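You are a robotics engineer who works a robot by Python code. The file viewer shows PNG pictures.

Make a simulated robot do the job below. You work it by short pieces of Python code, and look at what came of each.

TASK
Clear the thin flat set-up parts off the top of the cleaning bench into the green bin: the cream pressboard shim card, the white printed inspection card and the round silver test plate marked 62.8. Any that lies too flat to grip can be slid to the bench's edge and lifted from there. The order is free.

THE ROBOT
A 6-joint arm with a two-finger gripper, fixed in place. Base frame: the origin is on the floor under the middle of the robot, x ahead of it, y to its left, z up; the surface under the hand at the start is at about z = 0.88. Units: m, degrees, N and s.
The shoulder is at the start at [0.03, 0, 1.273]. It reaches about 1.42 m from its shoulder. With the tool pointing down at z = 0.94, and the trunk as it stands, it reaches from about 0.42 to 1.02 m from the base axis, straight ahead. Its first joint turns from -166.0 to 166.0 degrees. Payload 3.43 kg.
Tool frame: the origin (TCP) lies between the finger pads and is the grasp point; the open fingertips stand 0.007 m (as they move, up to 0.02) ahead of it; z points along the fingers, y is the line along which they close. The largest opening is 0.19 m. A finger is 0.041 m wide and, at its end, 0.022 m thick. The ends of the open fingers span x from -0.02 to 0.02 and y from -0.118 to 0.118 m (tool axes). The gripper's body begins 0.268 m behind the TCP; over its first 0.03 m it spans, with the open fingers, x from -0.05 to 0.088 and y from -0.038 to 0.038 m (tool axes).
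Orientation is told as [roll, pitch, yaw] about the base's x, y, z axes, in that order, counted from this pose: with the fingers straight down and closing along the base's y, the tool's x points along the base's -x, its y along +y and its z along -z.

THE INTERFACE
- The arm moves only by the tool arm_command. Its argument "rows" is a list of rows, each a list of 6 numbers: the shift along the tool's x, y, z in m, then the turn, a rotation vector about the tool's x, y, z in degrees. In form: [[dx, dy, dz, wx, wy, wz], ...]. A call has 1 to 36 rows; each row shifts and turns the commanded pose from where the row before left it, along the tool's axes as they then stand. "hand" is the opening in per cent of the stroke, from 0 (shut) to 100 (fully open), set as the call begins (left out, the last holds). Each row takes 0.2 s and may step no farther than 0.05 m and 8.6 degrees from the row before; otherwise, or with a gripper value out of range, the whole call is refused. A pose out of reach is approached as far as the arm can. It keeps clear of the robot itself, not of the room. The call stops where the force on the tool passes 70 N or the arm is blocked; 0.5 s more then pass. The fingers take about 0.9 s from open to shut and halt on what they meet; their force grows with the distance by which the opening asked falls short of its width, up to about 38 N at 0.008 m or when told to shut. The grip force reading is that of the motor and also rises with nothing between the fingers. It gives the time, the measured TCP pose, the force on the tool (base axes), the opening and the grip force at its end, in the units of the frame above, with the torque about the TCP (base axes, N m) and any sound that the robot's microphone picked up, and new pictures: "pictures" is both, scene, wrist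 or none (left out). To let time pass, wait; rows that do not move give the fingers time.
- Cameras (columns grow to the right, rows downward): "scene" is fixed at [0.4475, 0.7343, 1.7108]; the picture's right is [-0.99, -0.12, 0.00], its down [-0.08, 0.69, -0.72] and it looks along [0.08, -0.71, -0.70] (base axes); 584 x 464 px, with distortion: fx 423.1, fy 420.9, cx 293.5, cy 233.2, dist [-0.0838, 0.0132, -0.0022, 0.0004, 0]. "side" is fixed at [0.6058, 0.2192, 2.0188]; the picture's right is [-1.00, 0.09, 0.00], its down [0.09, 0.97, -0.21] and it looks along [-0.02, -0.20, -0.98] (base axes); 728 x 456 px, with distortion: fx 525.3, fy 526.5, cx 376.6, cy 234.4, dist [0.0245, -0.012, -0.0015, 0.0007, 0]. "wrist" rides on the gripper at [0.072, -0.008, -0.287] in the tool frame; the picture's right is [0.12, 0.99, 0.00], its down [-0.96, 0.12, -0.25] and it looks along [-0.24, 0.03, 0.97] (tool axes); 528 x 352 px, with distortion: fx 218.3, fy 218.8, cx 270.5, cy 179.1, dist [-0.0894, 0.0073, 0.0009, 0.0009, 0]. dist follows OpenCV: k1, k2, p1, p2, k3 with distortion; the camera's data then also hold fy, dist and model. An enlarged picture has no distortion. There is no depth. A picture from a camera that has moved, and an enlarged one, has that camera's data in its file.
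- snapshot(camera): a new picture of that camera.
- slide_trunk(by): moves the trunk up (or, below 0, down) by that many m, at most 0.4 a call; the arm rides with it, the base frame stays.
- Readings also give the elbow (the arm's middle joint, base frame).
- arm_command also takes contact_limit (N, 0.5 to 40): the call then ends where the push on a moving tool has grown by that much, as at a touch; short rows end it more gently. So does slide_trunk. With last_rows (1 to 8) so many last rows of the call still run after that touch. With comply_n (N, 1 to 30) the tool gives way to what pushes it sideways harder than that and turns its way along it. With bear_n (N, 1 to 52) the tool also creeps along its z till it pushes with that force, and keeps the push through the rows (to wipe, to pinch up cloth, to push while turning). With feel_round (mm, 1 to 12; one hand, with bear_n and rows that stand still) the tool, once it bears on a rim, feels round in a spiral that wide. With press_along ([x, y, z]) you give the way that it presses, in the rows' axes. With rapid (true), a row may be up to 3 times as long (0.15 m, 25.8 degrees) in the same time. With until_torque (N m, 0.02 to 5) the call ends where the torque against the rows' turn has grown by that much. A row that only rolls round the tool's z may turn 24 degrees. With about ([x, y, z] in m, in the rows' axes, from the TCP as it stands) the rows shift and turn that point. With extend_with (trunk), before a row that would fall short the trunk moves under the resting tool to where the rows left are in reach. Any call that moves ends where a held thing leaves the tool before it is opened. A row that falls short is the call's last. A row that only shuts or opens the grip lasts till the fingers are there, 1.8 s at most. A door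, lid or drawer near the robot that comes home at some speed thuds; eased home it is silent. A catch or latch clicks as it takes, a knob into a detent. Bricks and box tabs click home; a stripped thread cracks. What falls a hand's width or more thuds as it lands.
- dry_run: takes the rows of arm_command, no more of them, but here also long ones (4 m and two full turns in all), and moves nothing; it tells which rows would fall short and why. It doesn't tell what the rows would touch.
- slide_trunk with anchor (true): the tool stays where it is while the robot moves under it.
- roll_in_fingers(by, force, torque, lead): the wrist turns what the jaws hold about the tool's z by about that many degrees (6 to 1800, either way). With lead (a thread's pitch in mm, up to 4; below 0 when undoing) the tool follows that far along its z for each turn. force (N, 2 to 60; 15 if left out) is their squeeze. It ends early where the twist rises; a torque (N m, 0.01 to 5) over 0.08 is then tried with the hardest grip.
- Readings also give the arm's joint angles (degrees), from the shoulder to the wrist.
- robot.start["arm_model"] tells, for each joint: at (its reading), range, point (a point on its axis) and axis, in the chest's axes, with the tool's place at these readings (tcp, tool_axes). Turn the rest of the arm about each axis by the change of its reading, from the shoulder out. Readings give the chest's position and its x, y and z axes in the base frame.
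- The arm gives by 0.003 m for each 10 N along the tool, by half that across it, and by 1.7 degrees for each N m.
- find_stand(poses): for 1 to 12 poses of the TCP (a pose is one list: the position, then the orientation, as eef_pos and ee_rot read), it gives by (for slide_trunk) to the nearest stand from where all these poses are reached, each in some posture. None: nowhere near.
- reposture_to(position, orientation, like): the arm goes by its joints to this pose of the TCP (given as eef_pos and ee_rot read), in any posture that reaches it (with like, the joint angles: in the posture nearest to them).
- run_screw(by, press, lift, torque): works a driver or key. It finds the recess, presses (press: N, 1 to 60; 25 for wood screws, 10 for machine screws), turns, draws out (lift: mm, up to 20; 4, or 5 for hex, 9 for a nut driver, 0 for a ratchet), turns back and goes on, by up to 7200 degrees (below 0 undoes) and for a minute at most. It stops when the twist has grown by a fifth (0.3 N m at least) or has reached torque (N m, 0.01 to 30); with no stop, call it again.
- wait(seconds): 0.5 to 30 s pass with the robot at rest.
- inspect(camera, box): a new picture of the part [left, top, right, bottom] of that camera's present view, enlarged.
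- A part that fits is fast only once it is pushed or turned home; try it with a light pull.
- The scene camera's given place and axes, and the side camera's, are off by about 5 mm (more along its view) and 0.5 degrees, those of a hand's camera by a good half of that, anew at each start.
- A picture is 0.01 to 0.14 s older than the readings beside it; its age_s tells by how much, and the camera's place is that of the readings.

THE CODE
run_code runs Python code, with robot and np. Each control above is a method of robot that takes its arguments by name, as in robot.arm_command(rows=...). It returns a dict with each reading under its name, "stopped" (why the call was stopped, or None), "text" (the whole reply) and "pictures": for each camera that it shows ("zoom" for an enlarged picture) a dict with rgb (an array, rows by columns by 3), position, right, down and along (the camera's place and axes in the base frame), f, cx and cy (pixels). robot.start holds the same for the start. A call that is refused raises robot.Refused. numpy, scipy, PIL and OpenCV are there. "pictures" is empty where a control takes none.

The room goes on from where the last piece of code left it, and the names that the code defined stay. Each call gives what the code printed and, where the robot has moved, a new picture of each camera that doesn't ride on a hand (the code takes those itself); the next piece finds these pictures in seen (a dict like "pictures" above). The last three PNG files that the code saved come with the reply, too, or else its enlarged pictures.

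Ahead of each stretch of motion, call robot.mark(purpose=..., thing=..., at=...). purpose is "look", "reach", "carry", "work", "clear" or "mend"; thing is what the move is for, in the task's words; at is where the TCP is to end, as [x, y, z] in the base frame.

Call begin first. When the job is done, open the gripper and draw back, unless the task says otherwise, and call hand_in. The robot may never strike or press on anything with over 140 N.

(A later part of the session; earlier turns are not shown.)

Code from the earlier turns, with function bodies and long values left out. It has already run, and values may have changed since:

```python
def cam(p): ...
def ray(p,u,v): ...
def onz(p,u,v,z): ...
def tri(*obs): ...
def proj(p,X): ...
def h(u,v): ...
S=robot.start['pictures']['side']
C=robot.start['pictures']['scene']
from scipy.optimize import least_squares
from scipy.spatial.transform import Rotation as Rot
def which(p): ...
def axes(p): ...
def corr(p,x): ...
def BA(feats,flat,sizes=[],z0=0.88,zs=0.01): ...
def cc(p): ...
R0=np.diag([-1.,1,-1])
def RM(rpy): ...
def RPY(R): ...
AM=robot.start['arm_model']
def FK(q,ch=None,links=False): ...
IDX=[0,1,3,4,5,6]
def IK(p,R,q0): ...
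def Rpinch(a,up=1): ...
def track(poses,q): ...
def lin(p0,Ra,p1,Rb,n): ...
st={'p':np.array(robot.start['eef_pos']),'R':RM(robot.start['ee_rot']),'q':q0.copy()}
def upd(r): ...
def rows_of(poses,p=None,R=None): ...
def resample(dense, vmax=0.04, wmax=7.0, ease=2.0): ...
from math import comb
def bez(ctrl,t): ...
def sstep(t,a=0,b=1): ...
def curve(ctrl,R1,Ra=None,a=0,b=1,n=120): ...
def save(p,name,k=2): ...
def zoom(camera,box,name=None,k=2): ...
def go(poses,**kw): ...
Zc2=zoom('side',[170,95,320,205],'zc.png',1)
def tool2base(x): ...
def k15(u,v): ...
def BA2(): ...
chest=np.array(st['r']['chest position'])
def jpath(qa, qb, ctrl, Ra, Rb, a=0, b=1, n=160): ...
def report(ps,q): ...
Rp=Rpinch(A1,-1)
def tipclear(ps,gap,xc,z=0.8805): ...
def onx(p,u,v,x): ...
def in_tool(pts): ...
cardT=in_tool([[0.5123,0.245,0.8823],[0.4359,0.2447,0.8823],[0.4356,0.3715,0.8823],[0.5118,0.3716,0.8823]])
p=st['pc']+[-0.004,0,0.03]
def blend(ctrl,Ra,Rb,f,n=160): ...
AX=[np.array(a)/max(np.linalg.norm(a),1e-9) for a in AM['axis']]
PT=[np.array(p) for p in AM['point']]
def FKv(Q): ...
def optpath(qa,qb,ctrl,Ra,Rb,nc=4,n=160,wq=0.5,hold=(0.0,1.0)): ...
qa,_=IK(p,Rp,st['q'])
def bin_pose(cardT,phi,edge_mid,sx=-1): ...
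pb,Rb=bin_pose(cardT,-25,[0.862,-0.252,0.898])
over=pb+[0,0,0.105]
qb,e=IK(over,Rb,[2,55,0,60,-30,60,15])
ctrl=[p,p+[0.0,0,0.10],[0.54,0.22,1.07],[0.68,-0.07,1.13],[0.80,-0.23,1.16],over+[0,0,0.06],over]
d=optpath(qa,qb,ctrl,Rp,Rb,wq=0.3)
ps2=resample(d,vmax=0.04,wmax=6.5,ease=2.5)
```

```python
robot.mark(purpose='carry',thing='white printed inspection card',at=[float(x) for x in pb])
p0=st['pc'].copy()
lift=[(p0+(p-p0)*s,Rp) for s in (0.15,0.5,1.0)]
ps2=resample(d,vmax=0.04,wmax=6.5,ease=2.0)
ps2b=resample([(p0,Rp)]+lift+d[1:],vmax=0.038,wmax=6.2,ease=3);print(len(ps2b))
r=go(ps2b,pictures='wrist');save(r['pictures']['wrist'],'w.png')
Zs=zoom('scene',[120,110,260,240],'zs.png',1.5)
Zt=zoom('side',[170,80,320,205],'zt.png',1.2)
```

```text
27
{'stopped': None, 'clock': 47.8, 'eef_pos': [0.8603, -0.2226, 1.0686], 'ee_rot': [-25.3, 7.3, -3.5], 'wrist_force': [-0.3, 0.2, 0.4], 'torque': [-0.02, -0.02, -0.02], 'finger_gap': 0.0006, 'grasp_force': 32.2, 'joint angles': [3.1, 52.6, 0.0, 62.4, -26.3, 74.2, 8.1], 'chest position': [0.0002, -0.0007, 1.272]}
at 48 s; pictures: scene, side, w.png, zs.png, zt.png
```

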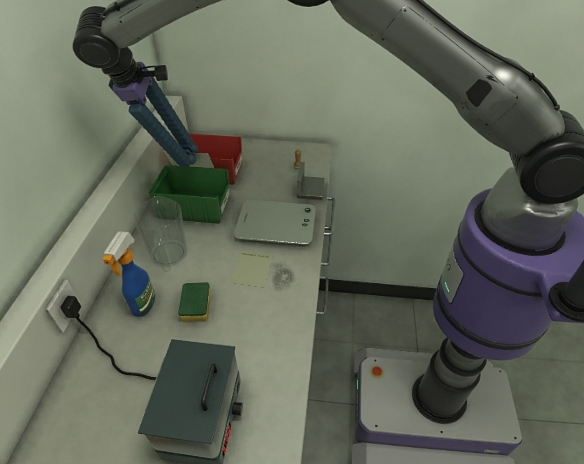

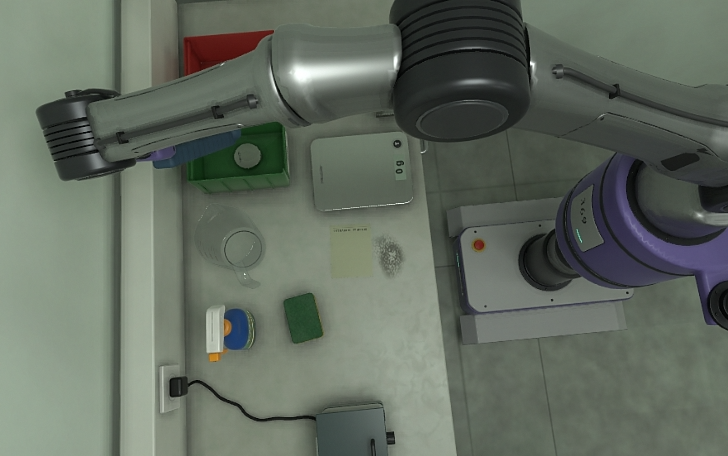

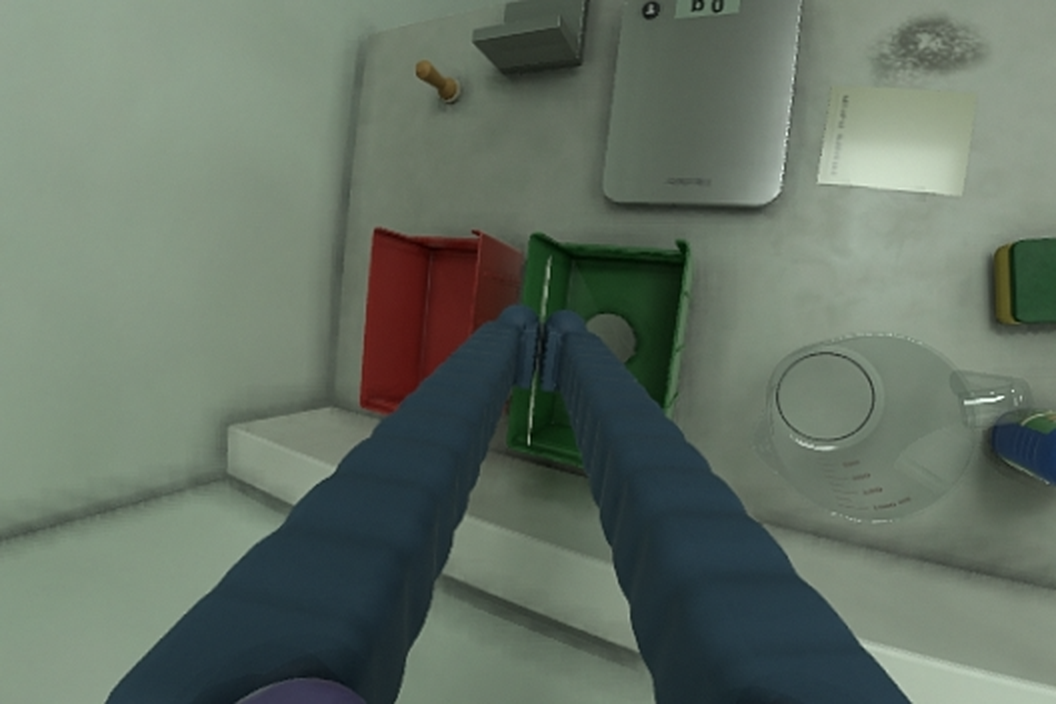

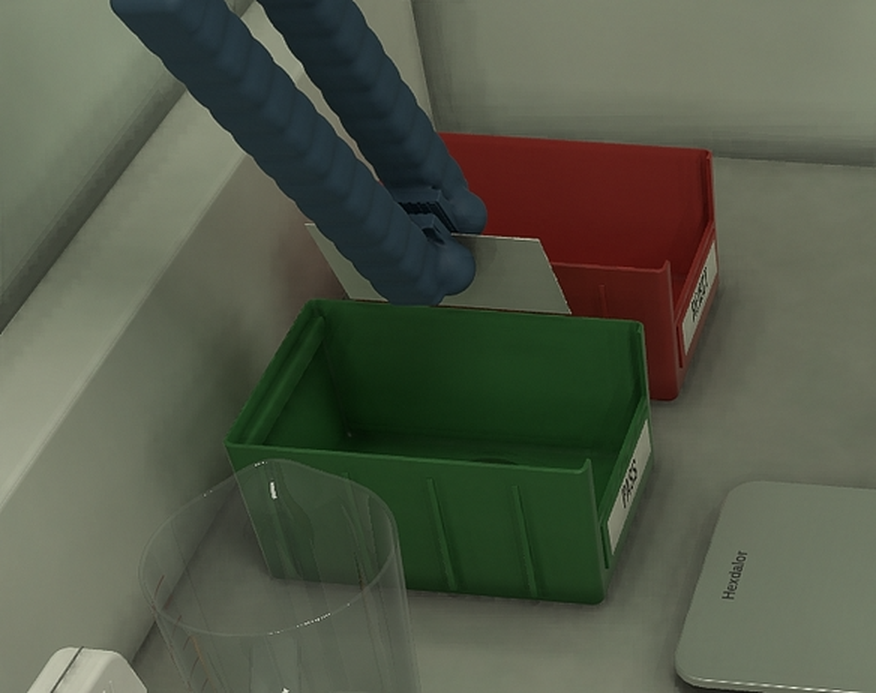

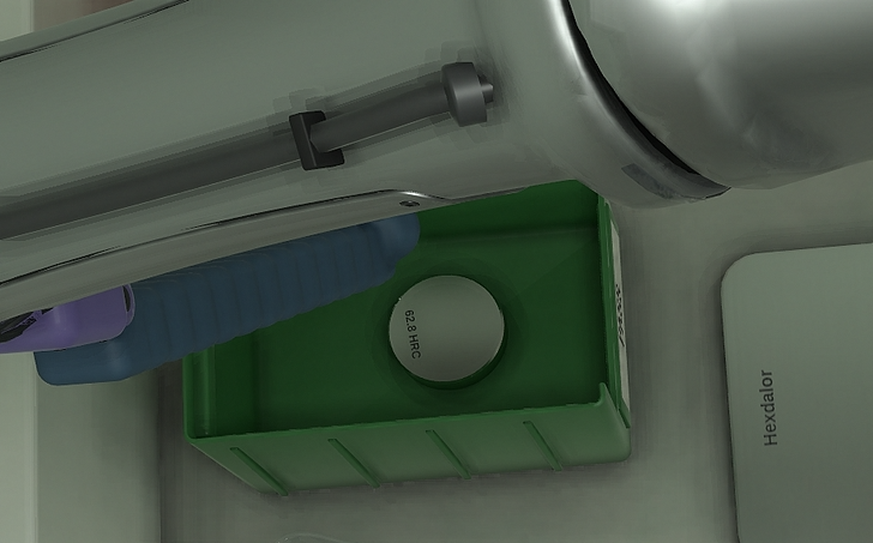

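```python
print([ (proj(cc(Zs),tool2base(c))*1.5).round() for c in cardT])
p=st['pc'].copy();tg=pb+[0.001,0,0]
r=go(resample(curve([p,tg+[0,0,0.018]],Rb,Ra=Rb),vmax=0.03,ease=1.5))
r=go([(tg+[0,0,z],Rb) for z in (0.013,0.008,0.004,0.0)],contact_limit=2,pictures='wrist')
Zw=zoom('wrist',[195,110,345,240],'zw.png',1.5)
Zs=zoom('scene',[120,120,260,240],'zs.png',1.5)
```

```text
[array([570., 314.]), array([538., 240.]), array([304., 225.]), array([350., 299.])]
{'stopped': None, 'clock': 49.3, 'eef_pos': [0.861, -0.222, 0.9814], 'ee_rot': [-25.3, 7.2, -3.4], 'wrist_force': [0.8, -0.3, 0.1], 'torque': [0.0, -0.02, 0.06], 'finger_gap': 0.0006, 'grasp_force': 31.8, 'joint angles': [3.0, 56.8, 0.0, 65.5, -27.5, 67.6, 11.6], 'chest position': [0.0002, -0.0008, 1.272]}
{'stopped': None, 'clock': 50.5, 'eef_pos': [0.8609, -0.2224, 0.9639], 'ee_rot': [-25.3, 7.3, -3.5], 'wrist_force': [-0.7, 0.3, -1.0], 'torque': [0.0, 0.01, 0.0], 'finger_gap': 0.0006, 'grasp_force': 32.1, 'joint angles': [3.1, 57.8, 0.0, 65.8, -27.8, 66.5, 12.3], 'chest position': [0.0003, -0.0008, 1.272]}
at 50 s; pictures: scene, side, zw.png, zs.png
```

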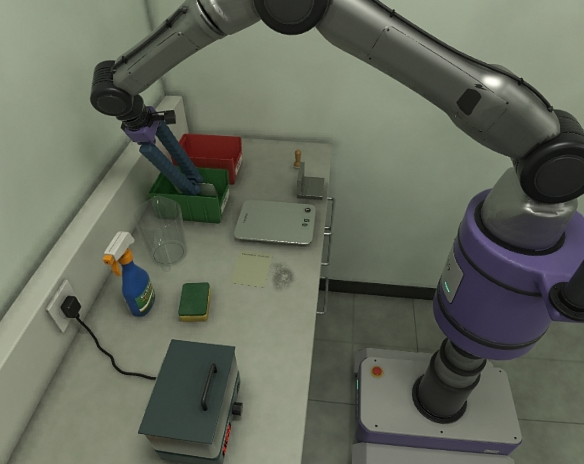

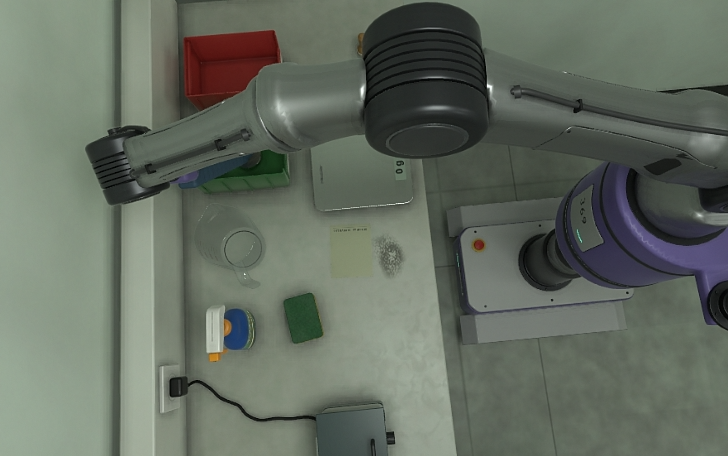

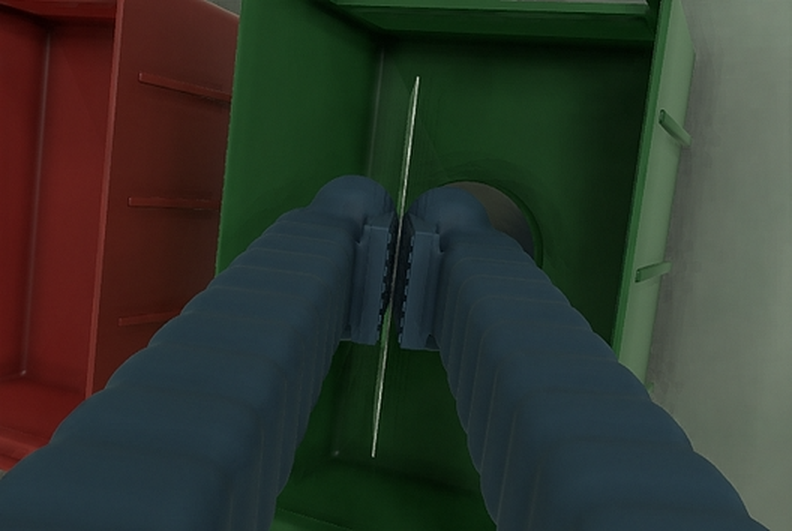

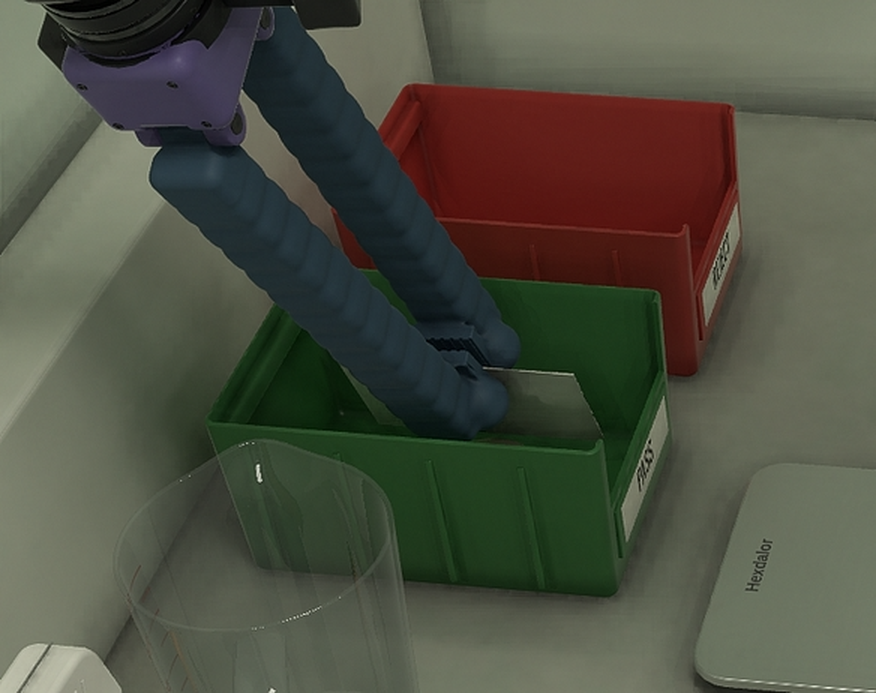

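```python
p=st['pc'].copy();up=-Rb[:,2]*0.6+np.array([0,0,0.4])
robot.mark(purpose='clear',thing='white printed inspection card',at=[float(x) for x in p+up*0.07])
r=go([(p,Rb)]*2+[(p+up*s,Rb) for s in (0.004,0.014,0.032,0.054,0.07)],hand=10,pictures='wrist')
Zw=zoom('wrist',[195,110,345,240],'zw.png',1.5)
u,v=proj(cc(S),[0.62,0.06,0.88]);Zt=zoom('side',[u-100,v-70,u+100,v+70],'zt.png',1.3)
```

```text
{'stopped': None, 'clock': 52.6, 'eef_pos': [0.8673, -0.2059, 1.0298], 'ee_rot': [-25.4, 7.3, -3.3], 'wrist_force': [-0.7, 0.5, 0.4], 'torque': [-0.02, 0.04, 0.0], 'finger_gap': 0.0188, 'grasp_force': 0.0, 'joint angles': [2.0, 55.0, 0.0, 62.6, -26.4, 72.2, 10.2], 'chest position': [0.0005, -0.0008, 1.272]}
at 53 s; pictures: scene, side, zw.png, zt.png
```

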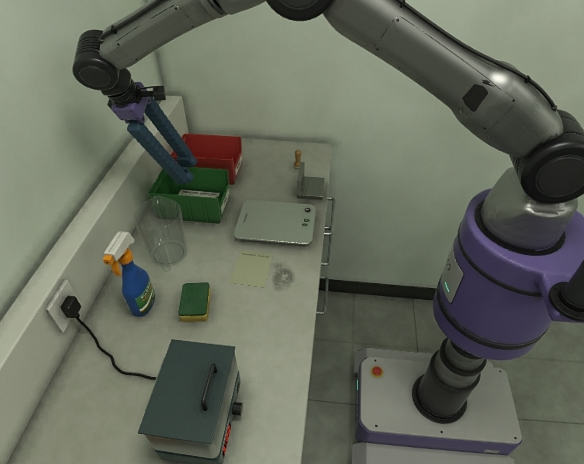

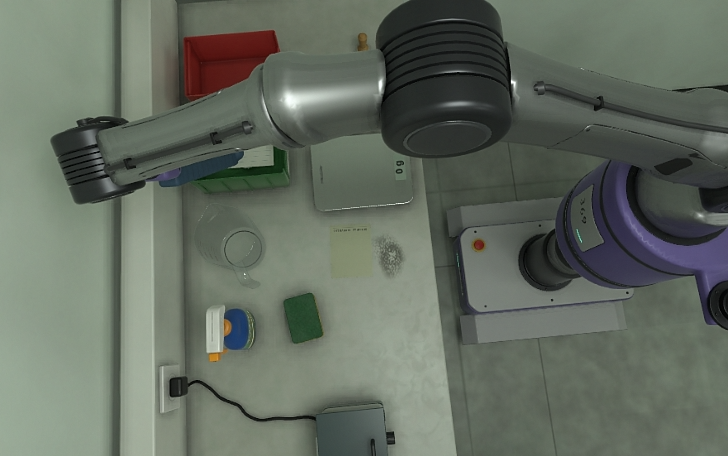

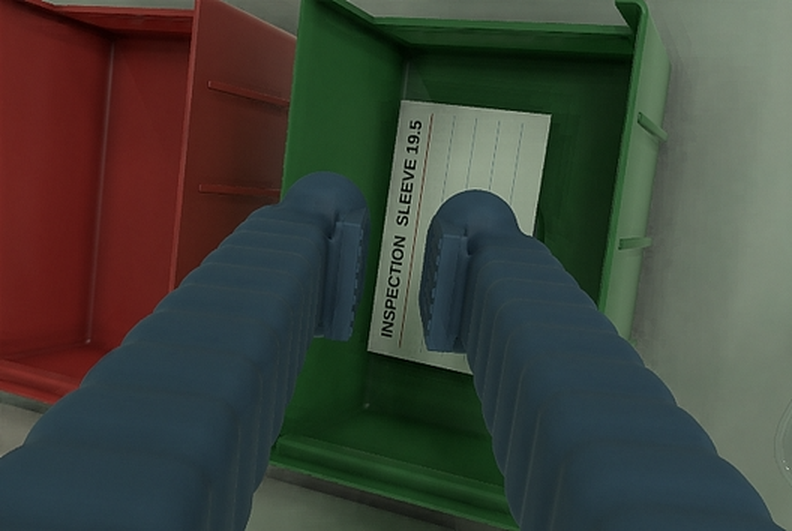

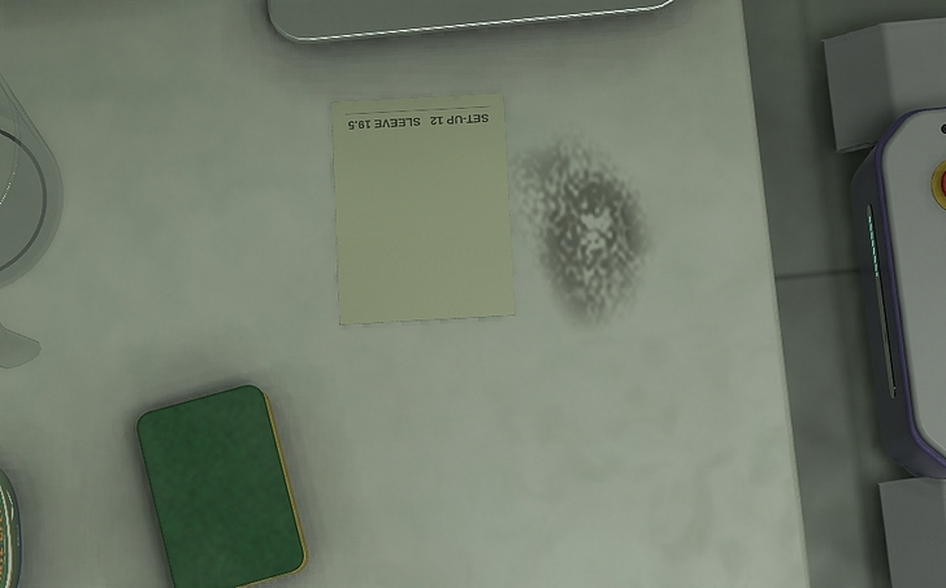

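```python
def k13(u,v): return ((u+.5)/1.3-.5,(v+.5)/1.3-.5)
sh=np.array([onz(cc(Zt),*k13(u,v),0.881) for u,v in [(332,101),(503,94),(515,315),(339,324)]]);print(sh,sh.mean(0))
print('stain',[onz(cc(Zt),*k13(u,v),0.8804).round(3) for u,v in [(512,170),(535,250),(560,310),(595,328),(650,240)]])
print('sponge',[onz(cc(Zt),*k13(u,v),0.89).round(3) for u,v in [(270,395),(308,560)]])
tp=np.array([sh.mean(0)[0]+0.021,sh.mean(0)[1]-0.006,0.916])
robot.mark(purpose='reach',thing='cream pressboard shim card',at=[float(tp[0]),float(tp[1]),0.901])
p=st['pc'].copy()
d=curve([p,p+[-0.02,0,0.05],[0.70,-0.14,1.07],tp+[0,0,0.09],tp],R0,Ra=Rb,a=0,b=0.8)
ps=resample(d,vmax=0.04,wmax=6.5,ease=2.5);print(len(ps),np.array([x[0] for x in ps]))
r=go(ps,hand=22,pictures='wrist');save(r['pictures']['wrist'],'w.png')
Zs=zoom('scene',[205,225,305,305],'zs.png',1.5)
```

```text
[[ 0.6863 -0.0502  0.881 ]
 [ 0.5965 -0.0454  0.881 ]
 [ 0.6012  0.0715  0.881 ]
 [ 0.6918  0.0675  0.881 ]] [0.6439 0.0109 0.881 ]
stain [array([ 0.596, -0.005,  0.88 ]), array([0.588, 0.039, 0.88 ]), array([0.578, 0.071, 0.88 ]), array([0.561, 0.082, 0.88 ]), array([0.528, 0.039, 0.88 ])]
sponge [array([0.729, 0.101, 0.89 ]), array([0.716, 0.185, 0.89 ])]
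12 [[ 0.8654 -0.2037  1.0355]
 [ 0.8476 -0.1975  1.0489]
 [ 0.8141 -0.1796  1.0571]
 [ 0.7823 -0.1571  1.0564]
 [ 0.7533 -0.1317  1.0502]
 [ 0.7277 -0.1043  1.0394]
 [ 0.7058 -0.0759  1.0242]
 [ 0.6878 -0.0475  1.0043]
 [ 0.6746 -0.0213  0.9787]
 [ 0.6668 -0.0013  0.9464]
 [ 0.6651  0.0044  0.9238]
 [ 0.6649  0.0049  0.916 ]]
{'stopped': None, 'clock': 55.4, 'eef_pos': [0.6636, 0.0022, 0.9149], 'ee_rot': [-0.2, 0.1, 0.0], 'wrist_force': [0.3, 0.8, -0.7], 'torque': [0.01, 0.03, 0.01], 'finger_gap': 0.0423, 'grasp_force': 0.0, 'joint angles': [-0.4, 38.6, 0.0, 113.4, -0.5, 28.0, 0.9], 'chest position': [0.0001, -0.0008, 1.272]}
at 55 s; pictures: scene, side, w.png, zs.png
```

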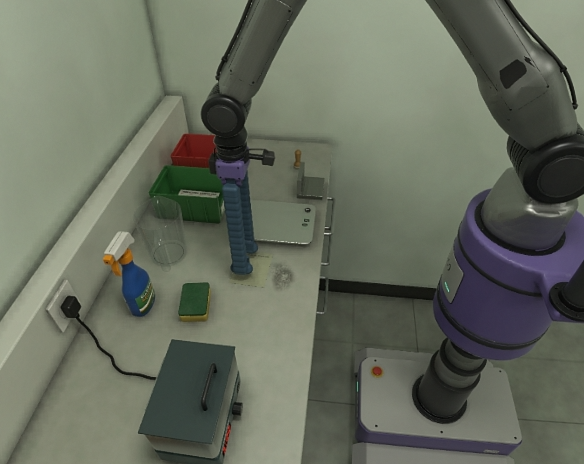

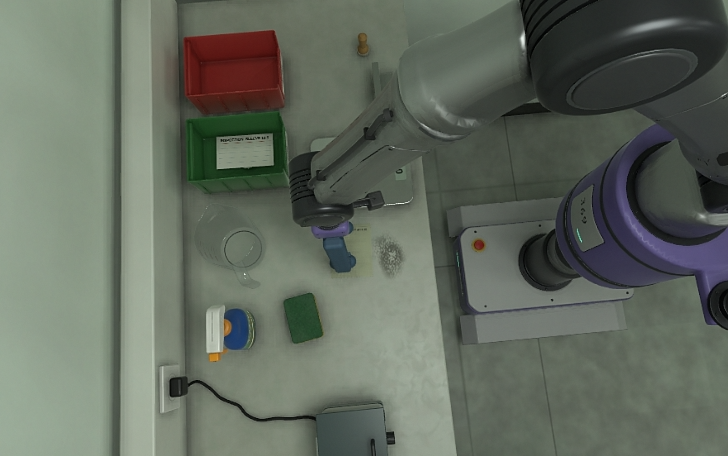

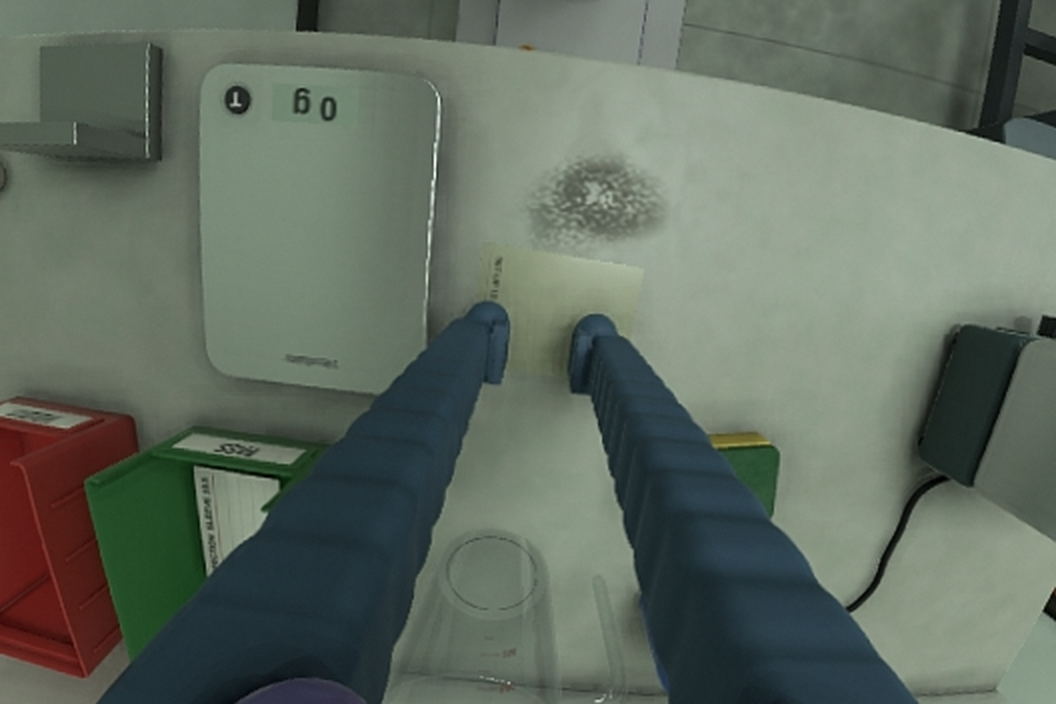

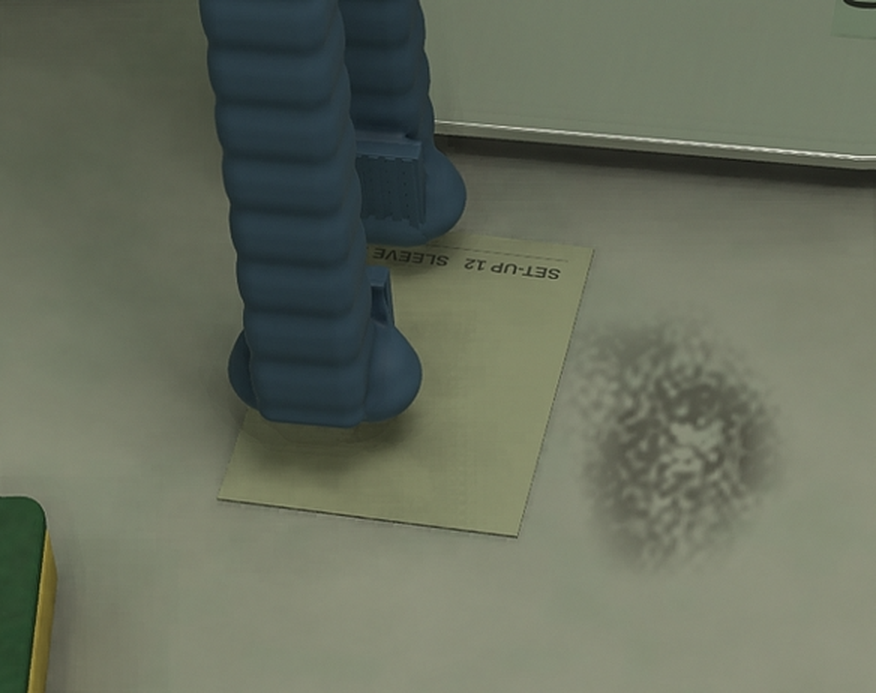

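```python
r=go([(np.array([0.6655,0.007,z]),R0) for z in [0.911,0.907,0.9045,0.903,0.9015,0.900,0.8985,0.897,0.8955]],contact_limit=3)
robot.mark(purpose='work',thing='cream pressboard shim card',at=[0.495,0.258,0.901])
s0=st['pc'].copy()
sc=[[0,0,0],[0,0.17,0],[-0.06,0.24,0],[-0.128,0.25,0]]
leg1=[(s0+bez(sc,t),R0) for t in np.linspace(0,0.3,30)]
ps=[(s0,R0)]*2+resample(leg1,vmax=0.015,ease=2);print(len(ps))
r=go(ps,bear_n=4.5,pictures='wrist')
Zw=zoom('wrist',[190,90,370,220],'zw.png',1.5)
u,v=proj(cc(C),st['p']);Zs=zoom('scene',[u-45,v-40,u+55,v+40],'zs.png',1.5)
```

```text
{'stopped': "stopped in row 7: the force on the tool changed by as much as was asked; the commanded pose now lies on the row's line, as far along as the tool got", 'clock': 57.3, 'eef_pos': [0.6633, 0.0052, 0.9006], 'ee_rot': [-0.1, 0.0, 0.0], 'wrist_force': [0.1, 0.0, 3.7], 'torque': [0.06, 0.01, 0.0], 'finger_gap': 0.0423, 'grasp_force': 0.1, 'joint angles': [-0.5, 39.8, 0.0, 113.6, -0.2, 26.5, 0.7], 'chest position': [-0.0002, -0.0008, 1.272]}
13
{'stopped': None, 'clock': 60.3, 'eef_pos': [0.6497, 0.1326, 0.9019], 'ee_rot': [-0.5, 0.0, 0.0], 'wrist_force': [-0.8, -2.1, 4.0], 'torque': [-0.13, 0.01, -0.01], 'finger_gap': 0.0423, 'grasp_force': 0.7, 'joint angles': [-12.4, 39.9, 0.0, 113.5, -1.2, 26.7, 13.5], 'chest position': [-0.0002, -0.0008, 1.272]}
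at 60 s; pictures: scene, side, zw.png, zs.png
```

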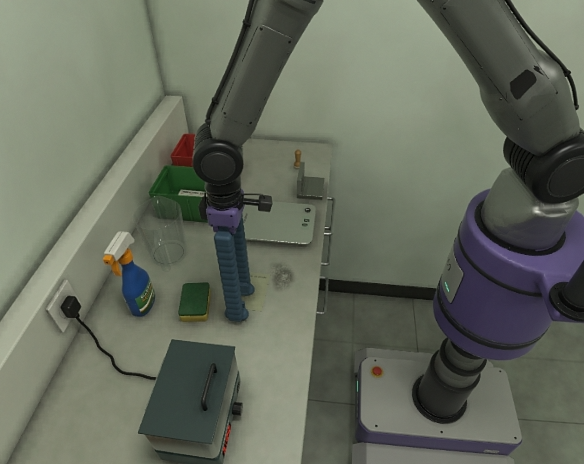

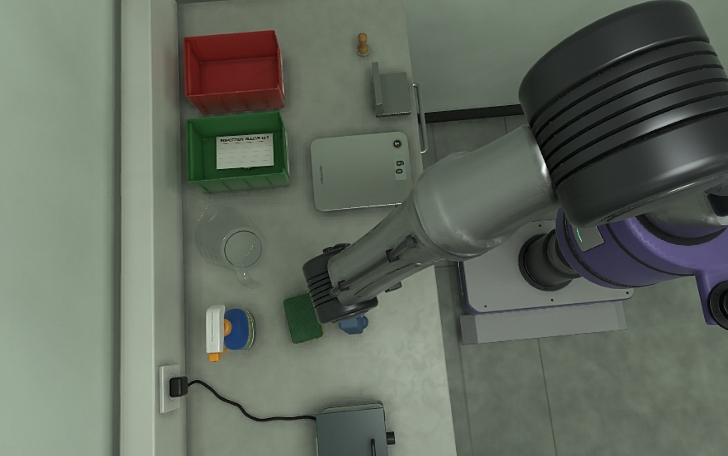

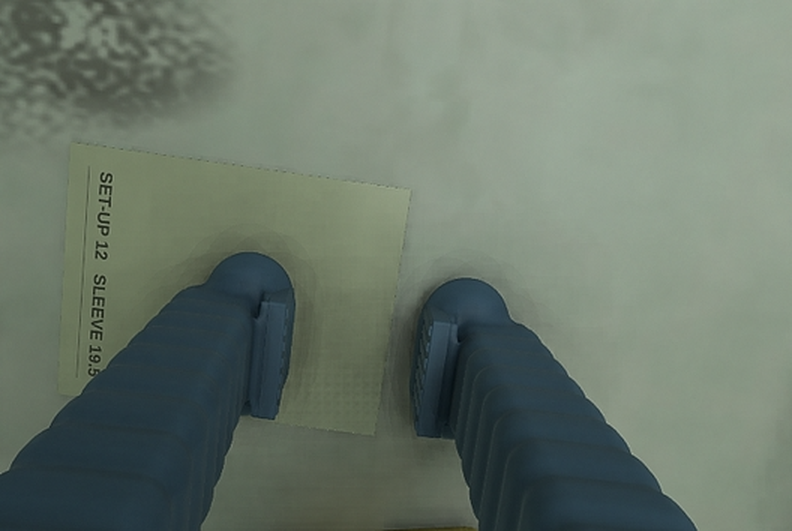

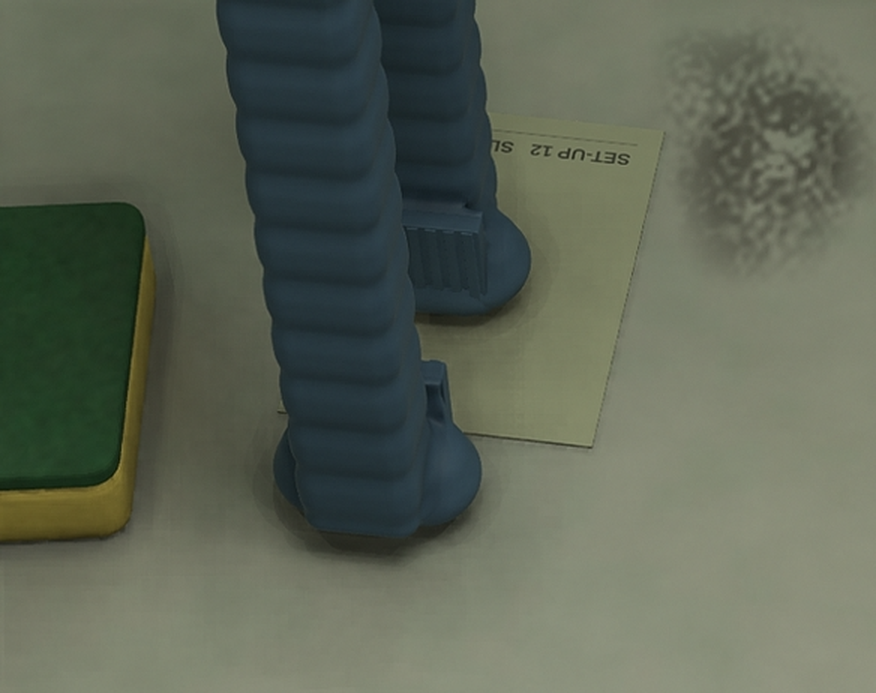

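```python
c=np.array([onz(cc(Zw),*k15(u,v),0.881) for u,v in [(57,395),(72,143),(412,188),(375,435)]]);print(c,c.mean(0))
print([onz(cc(Zs),*k15(u,v),0.881) for u,v in [(664,130),(593,447),(277,411)]])
cen=c.mean(0)
tp=np.array([cen[0]+0.025,cen[1]-0.028,0.908])
robot.mark(purpose='mend',thing='cream pressboard shim card',at=[float(tp[0]),float(tp[1]),0.901])
st['pc'][2]=st['p'][2];p=st['pc'].copy()
r=go([(p+[0,0,0.008],R0)])
p=st['pc'].copy()
r=go(resample(curve([p,p+[0,-0.01,0.008],tp+[0,0,0.012],tp],R0,Ra=R0),vmax=0.025,ease=1.5),hand=0)
r=go([(np.array([tp[0],tp[1],z]),R0) for z in [0.905,0.903,0.9015,0.900,0.8985,0.897,0.8955]],contact_limit=4,pictures='wrist')
Zw0=zoom('wrist',[200,100,360,215],'zw0.png',1.5)
u,v=proj(cc(C),st['p']);Zs0=zoom('scene',[u-45,v-30,u+55,v+50],'zs0.png',1.5)
```

```text
[[0.6829 0.0257 0.881 ]
 [0.5919 0.0281 0.881 ]
 [0.5933 0.1459 0.881 ]
 [0.6844 0.1441 0.881 ]] [0.6381 0.086  0.881 ]
[array([0.5924, 0.0272, 0.881 ]), array([0.594 , 0.1451, 0.881 ]), array([0.685 , 0.1431, 0.881 ])]
{'stopped': None, 'clock': 60.9, 'eef_pos': [0.6487, 0.132, 0.9068], 'ee_rot': [-0.2, -0.1, 0.0], 'wrist_force': [0.1, 0.0, -0.4], 'torque': [-0.03, -0.05, -0.03], 'finger_gap': 0.0423, 'grasp_force': 0.1, 'joint angles': [-12.3, 39.3, 0.0, 113.6, -0.5, 27.1, 12.7], 'chest position': [0.0009, -0.0004, 1.2719]}
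{'stopped': None, 'clock': 62.3, 'eef_pos': [0.6648, 0.0571, 0.9052], 'ee_rot': [0.0, 0.1, 0.0], 'wrist_force': [0.7, -0.7, 1.2], 'torque': [0.04, -0.02, -0.01], 'finger_gap': 0.0, 'grasp_force': 35.7, 'joint angles': [-5.3, 39.7, 0.0, 112.9, -0.2, 27.5, 5.5], 'chest position': [0.0012, -0.0004, 1.2719]}
{'stopped': "stopped in row 4: the force on the tool changed by as much as was asked; the commanded pose now lies on the row's line, as far along as the tool got", 'clock': 63.5, 'eef_pos': [0.6637, 0.058, 0.9003], 'ee_rot': [-0.1, 0.0, 0.0], 'wrist_force': [1.0, -0.3, 2.3], 'torque': [0.05, 0.05, -0.02], 'finger_gap': 0.0, 'grasp_force': 32.1, 'joint angles': [-5.4, 40.0, 0.0, 113.1, -0.4, 26.9, 5.8], 'chest position': [0.0013, -0.0003, 1.2719]}
at 64 s; pictures: scene, side, zw0.png, zs0.png
```

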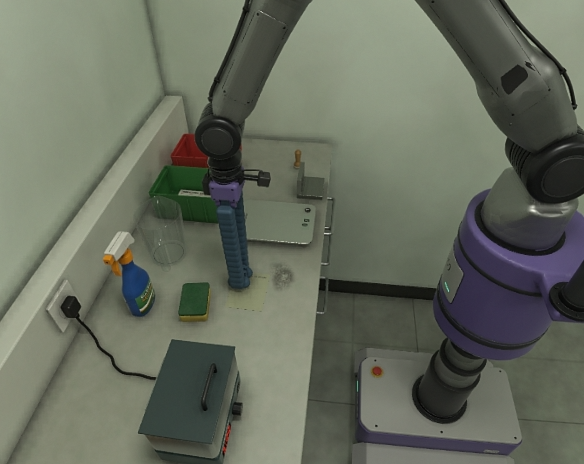

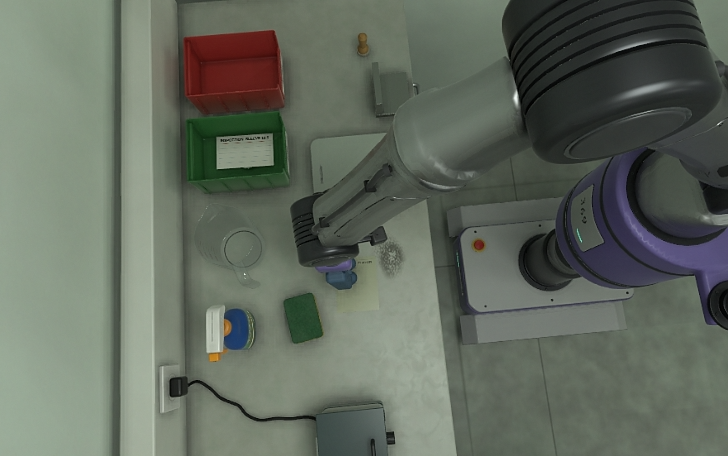

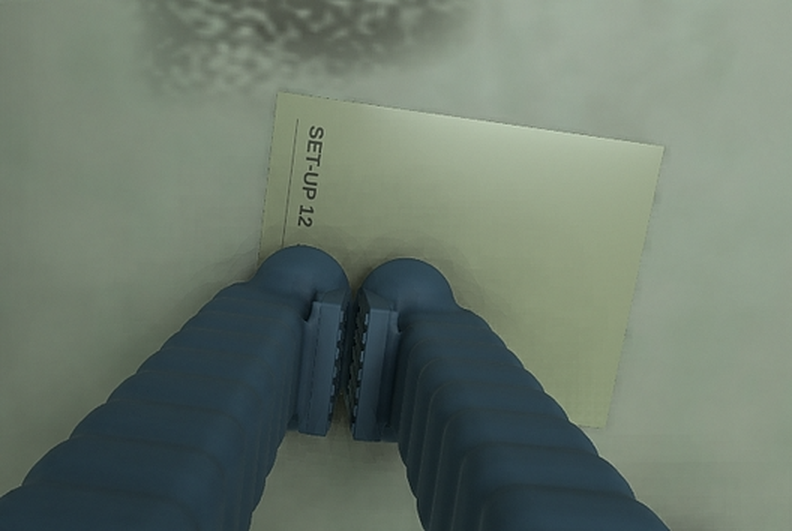

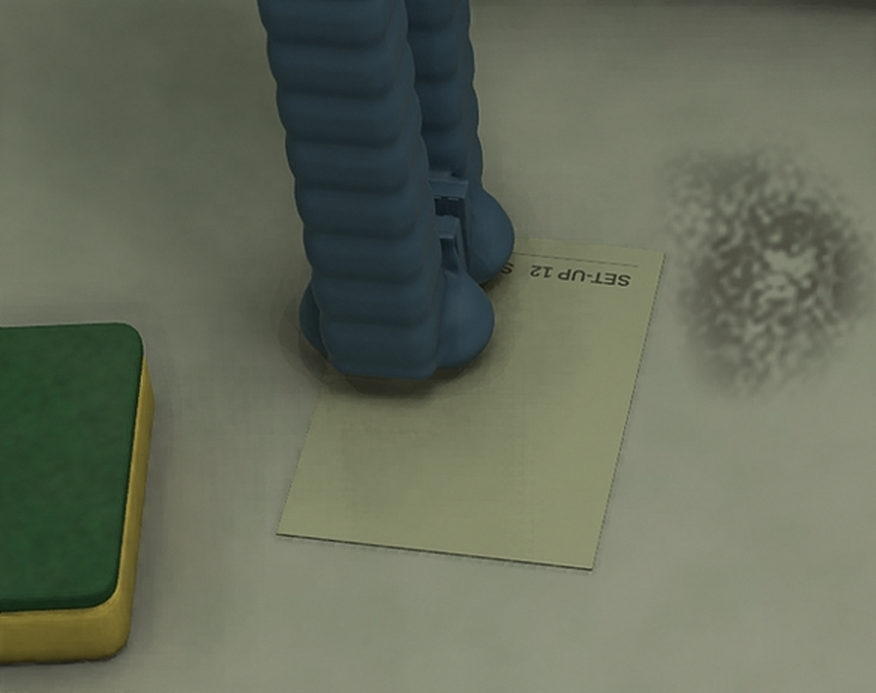

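```python
robot.mark(purpose='work',thing='cream pressboard shim card',at=[0.495,0.23,0.901])
s0=st['pc'].copy();pA=st['p'].copy()
leg=[(s0+bez([[0,0,0],[-0.004,0.03,0],[-0.016,0.058,0]],t),R0) for t in np.linspace(0,1,30)]
ps=[(s0,R0)]*3+resample(leg,vmax=0.007,ease=1.5);print(len(ps))
r=go(ps,bear_n=10,pictures='wrist');print(st['p']-pA)
Zw=zoom('wrist',[200,100,360,215],'zw.png',1.5)
u,v=proj(cc(C),st['p']);Zs=zoom('scene',[u-45,v-30,u+55,v+50],'zs.png',1.5)
```

```text
13
{'stopped': None, 'clock': 66.6, 'eef_pos': [0.6478, 0.1143, 0.8999], 'ee_rot': [-0.4, -0.2, 0.1], 'wrist_force': [1.9, -1.9, 10.3], 'torque': [-0.02, -0.04, 0.01], 'finger_gap': 0.0, 'grasp_force': 31.5, 'joint angles': [-10.7, 39.6, 0.0, 114.2, -0.7, 26.1, 11.4], 'chest position': [0.0009, -0.0005, 1.2719]}
[-0.0159  0.0563 -0.0004]
at 67 s; pictures: scene, side, zw.png, zs.png
```

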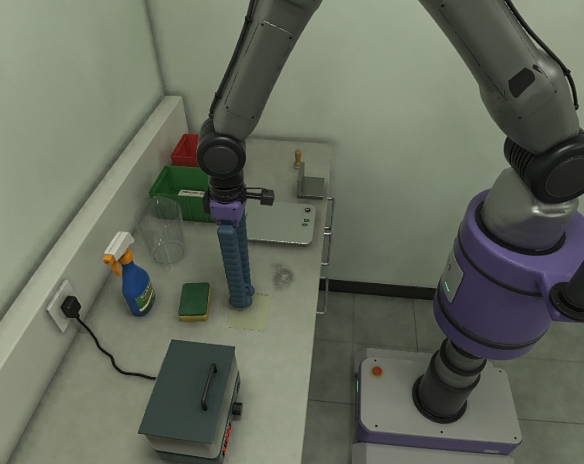

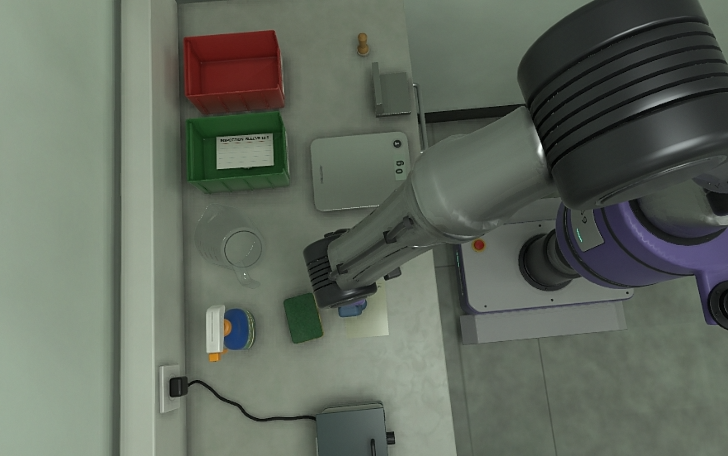

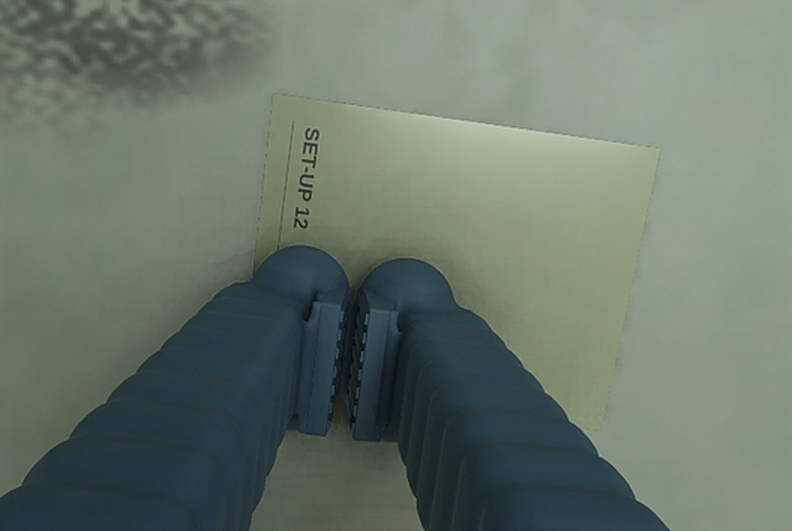

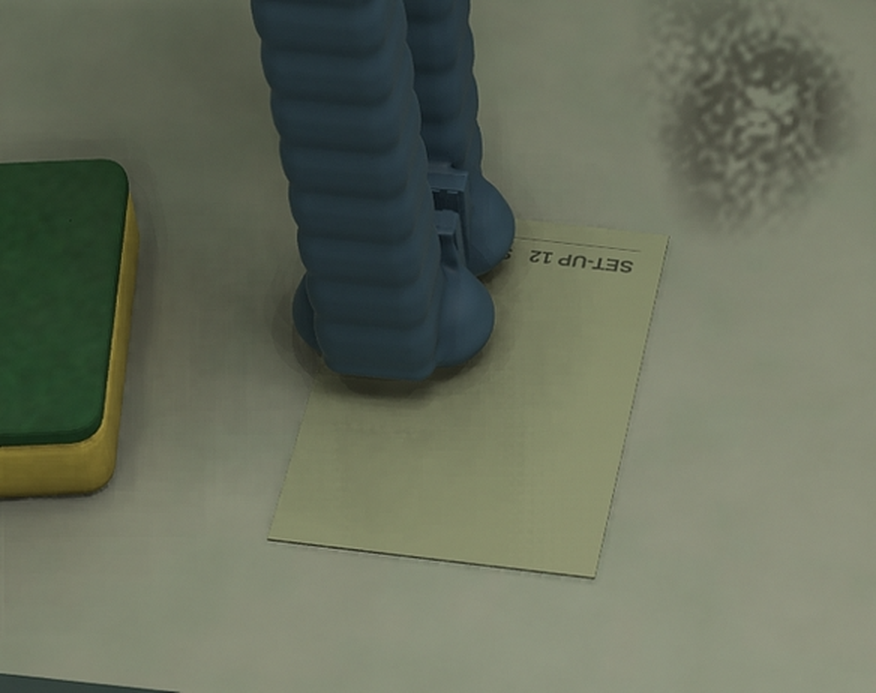

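```python
c=np.array([onz(cc(Zw),*k15(u,v),0.881) for u,v in [(274,94),(659,149),(601,431)]]);print(c)
s0=st['pc'].copy();s0[2]=st['pc'][2]=st['p'][2]
leg=[(s0+bez([[0,0,0],[-0.025,0.04,0],[-0.075,0.115,0],[-0.138,0.122,0]],t),R0) for t in np.linspace(0,1,60)]
ps=resample(leg,vmax=0.007,ease=1.5);print(len(ps))
r=go(ps,bear_n=10,pictures='wrist')
Zw=zoom('wrist',[200,100,360,215],'zw.png',1.5)
u,v=proj(cc(C),st['p']);Zs=zoom('scene',[u-45,v-30,u+60,v+60],'zs.png',1.5)
```

```text
[[0.5772 0.0835 0.881 ]
 [0.5795 0.2005 0.881 ]
 [0.6697 0.1994 0.881 ]]
29
{'stopped': None, 'clock': 72.7, 'eef_pos': [0.5101, 0.2376, 0.9008], 'ee_rot': [-0.3, -0.2, 0.0], 'wrist_force': [2.6, 0.4, 8.6], 'torque': [0.0, -0.06, -0.01], 'finger_gap': 0.0, 'grasp_force': 31.8, 'joint angles': [-26.5, 35.0, 0.0, 127.6, -0.8, 17.4, 27.4], 'chest position': [0.0012, -0.0002, 1.2719]}
at 73 s; pictures: scene, side, zw.png, zs.png
```

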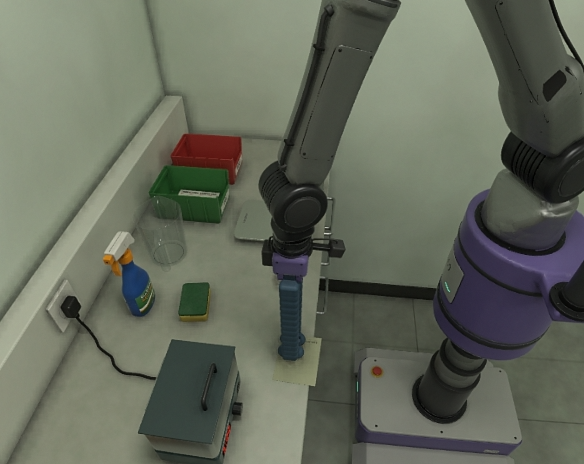

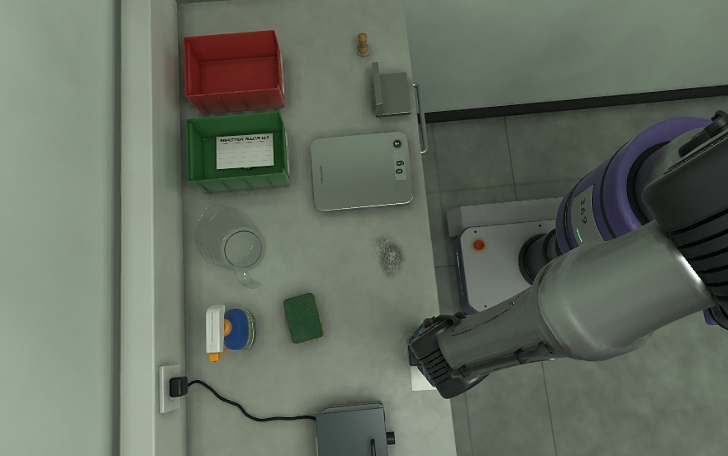

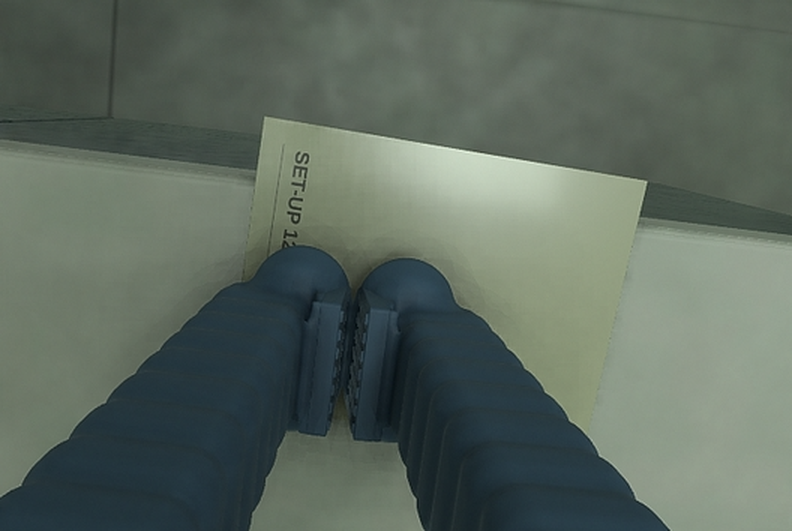

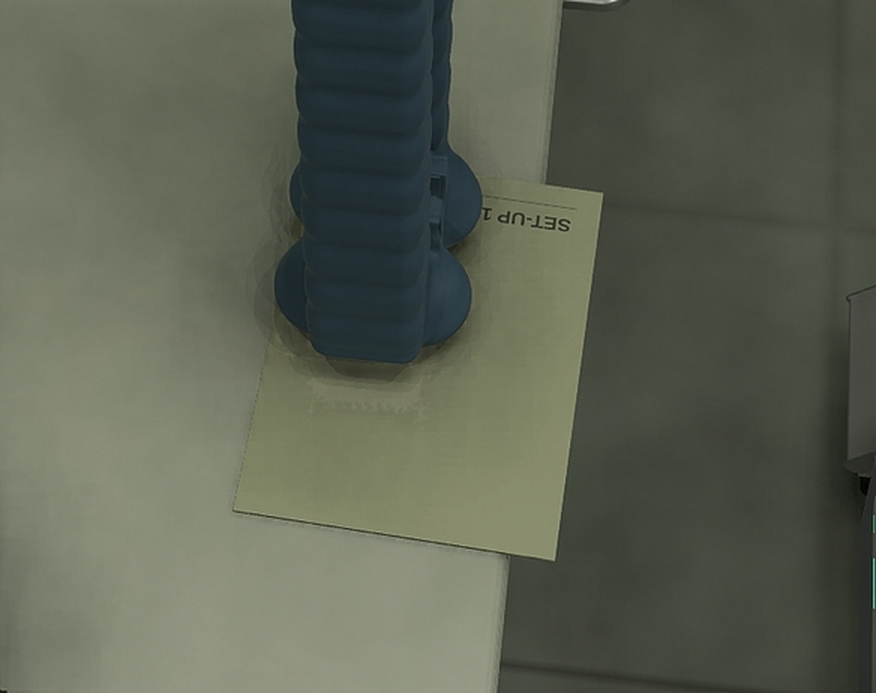

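```python
cw=np.array([onz(cc(Zw),*k15(u,v),0.881) for u,v in [(265,117),(648,182),(255,171),(640,217)]]);print(cw)
cs_=np.array([onz(cc(Zs),*k15(u,v),0.881) for u,v in [(604,193),(554,560),(547,184),(510,554),(233,510)]]);print(cs_)
oh=np.mean([cw[2:,0].mean()-cw[:2,0].mean(),cs_[2:4,0].mean()-cs_[:2,0].mean()]);print('overhang',oh)
dx=(0.035-oh)*1.06
s0=st['pc'].copy();s0[2]=st['pc'][2]=st['p'][2]
ps=resample([(s0,R0),(s0+[-dx,0,0],R0)],vmax=0.005,ease=1.5);print(len(ps),dx)
r=go(ps,bear_n=10,pictures='wrist')
Zw=zoom('wrist',[200,100,360,215],'zw.png',1.5)
u,v=proj(cc(C),st['p']);Zs=zoom('scene',[u-45,v-30,u+60,v+60],'zs.png',1.5)
```

```text
[[0.4458 0.2043 0.881 ]
 [0.4513 0.3216 0.881 ]
 [0.4619 0.2027 0.881 ]
 [0.4619 0.3212 0.881 ]]
[[0.4467 0.2046 0.881 ]
 [0.4526 0.3221 0.881 ]
 [0.4641 0.2035 0.881 ]
 [0.4648 0.3217 0.881 ]
 [0.5428 0.3178 0.881 ]]
overhang 0.014107119392542222
6 0.02214645344390525
{'stopped': None, 'clock': 74.2, 'eef_pos': [0.4876, 0.2379, 0.9005], 'ee_rot': [-0.3, -0.2, 0.1], 'wrist_force': [3.9, 0.7, 9.6], 'torque': [0.05, -0.1, -0.01], 'finger_gap': 0.0, 'grasp_force': 32.0, 'joint angles': [-27.7, 34.2, 0.0, 130.4, -0.8, 15.4, 28.4], 'chest position': [0.001, -0.0004, 1.2719]}
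at 74 s; pictures: scene, side, zw.png, zs.png
```

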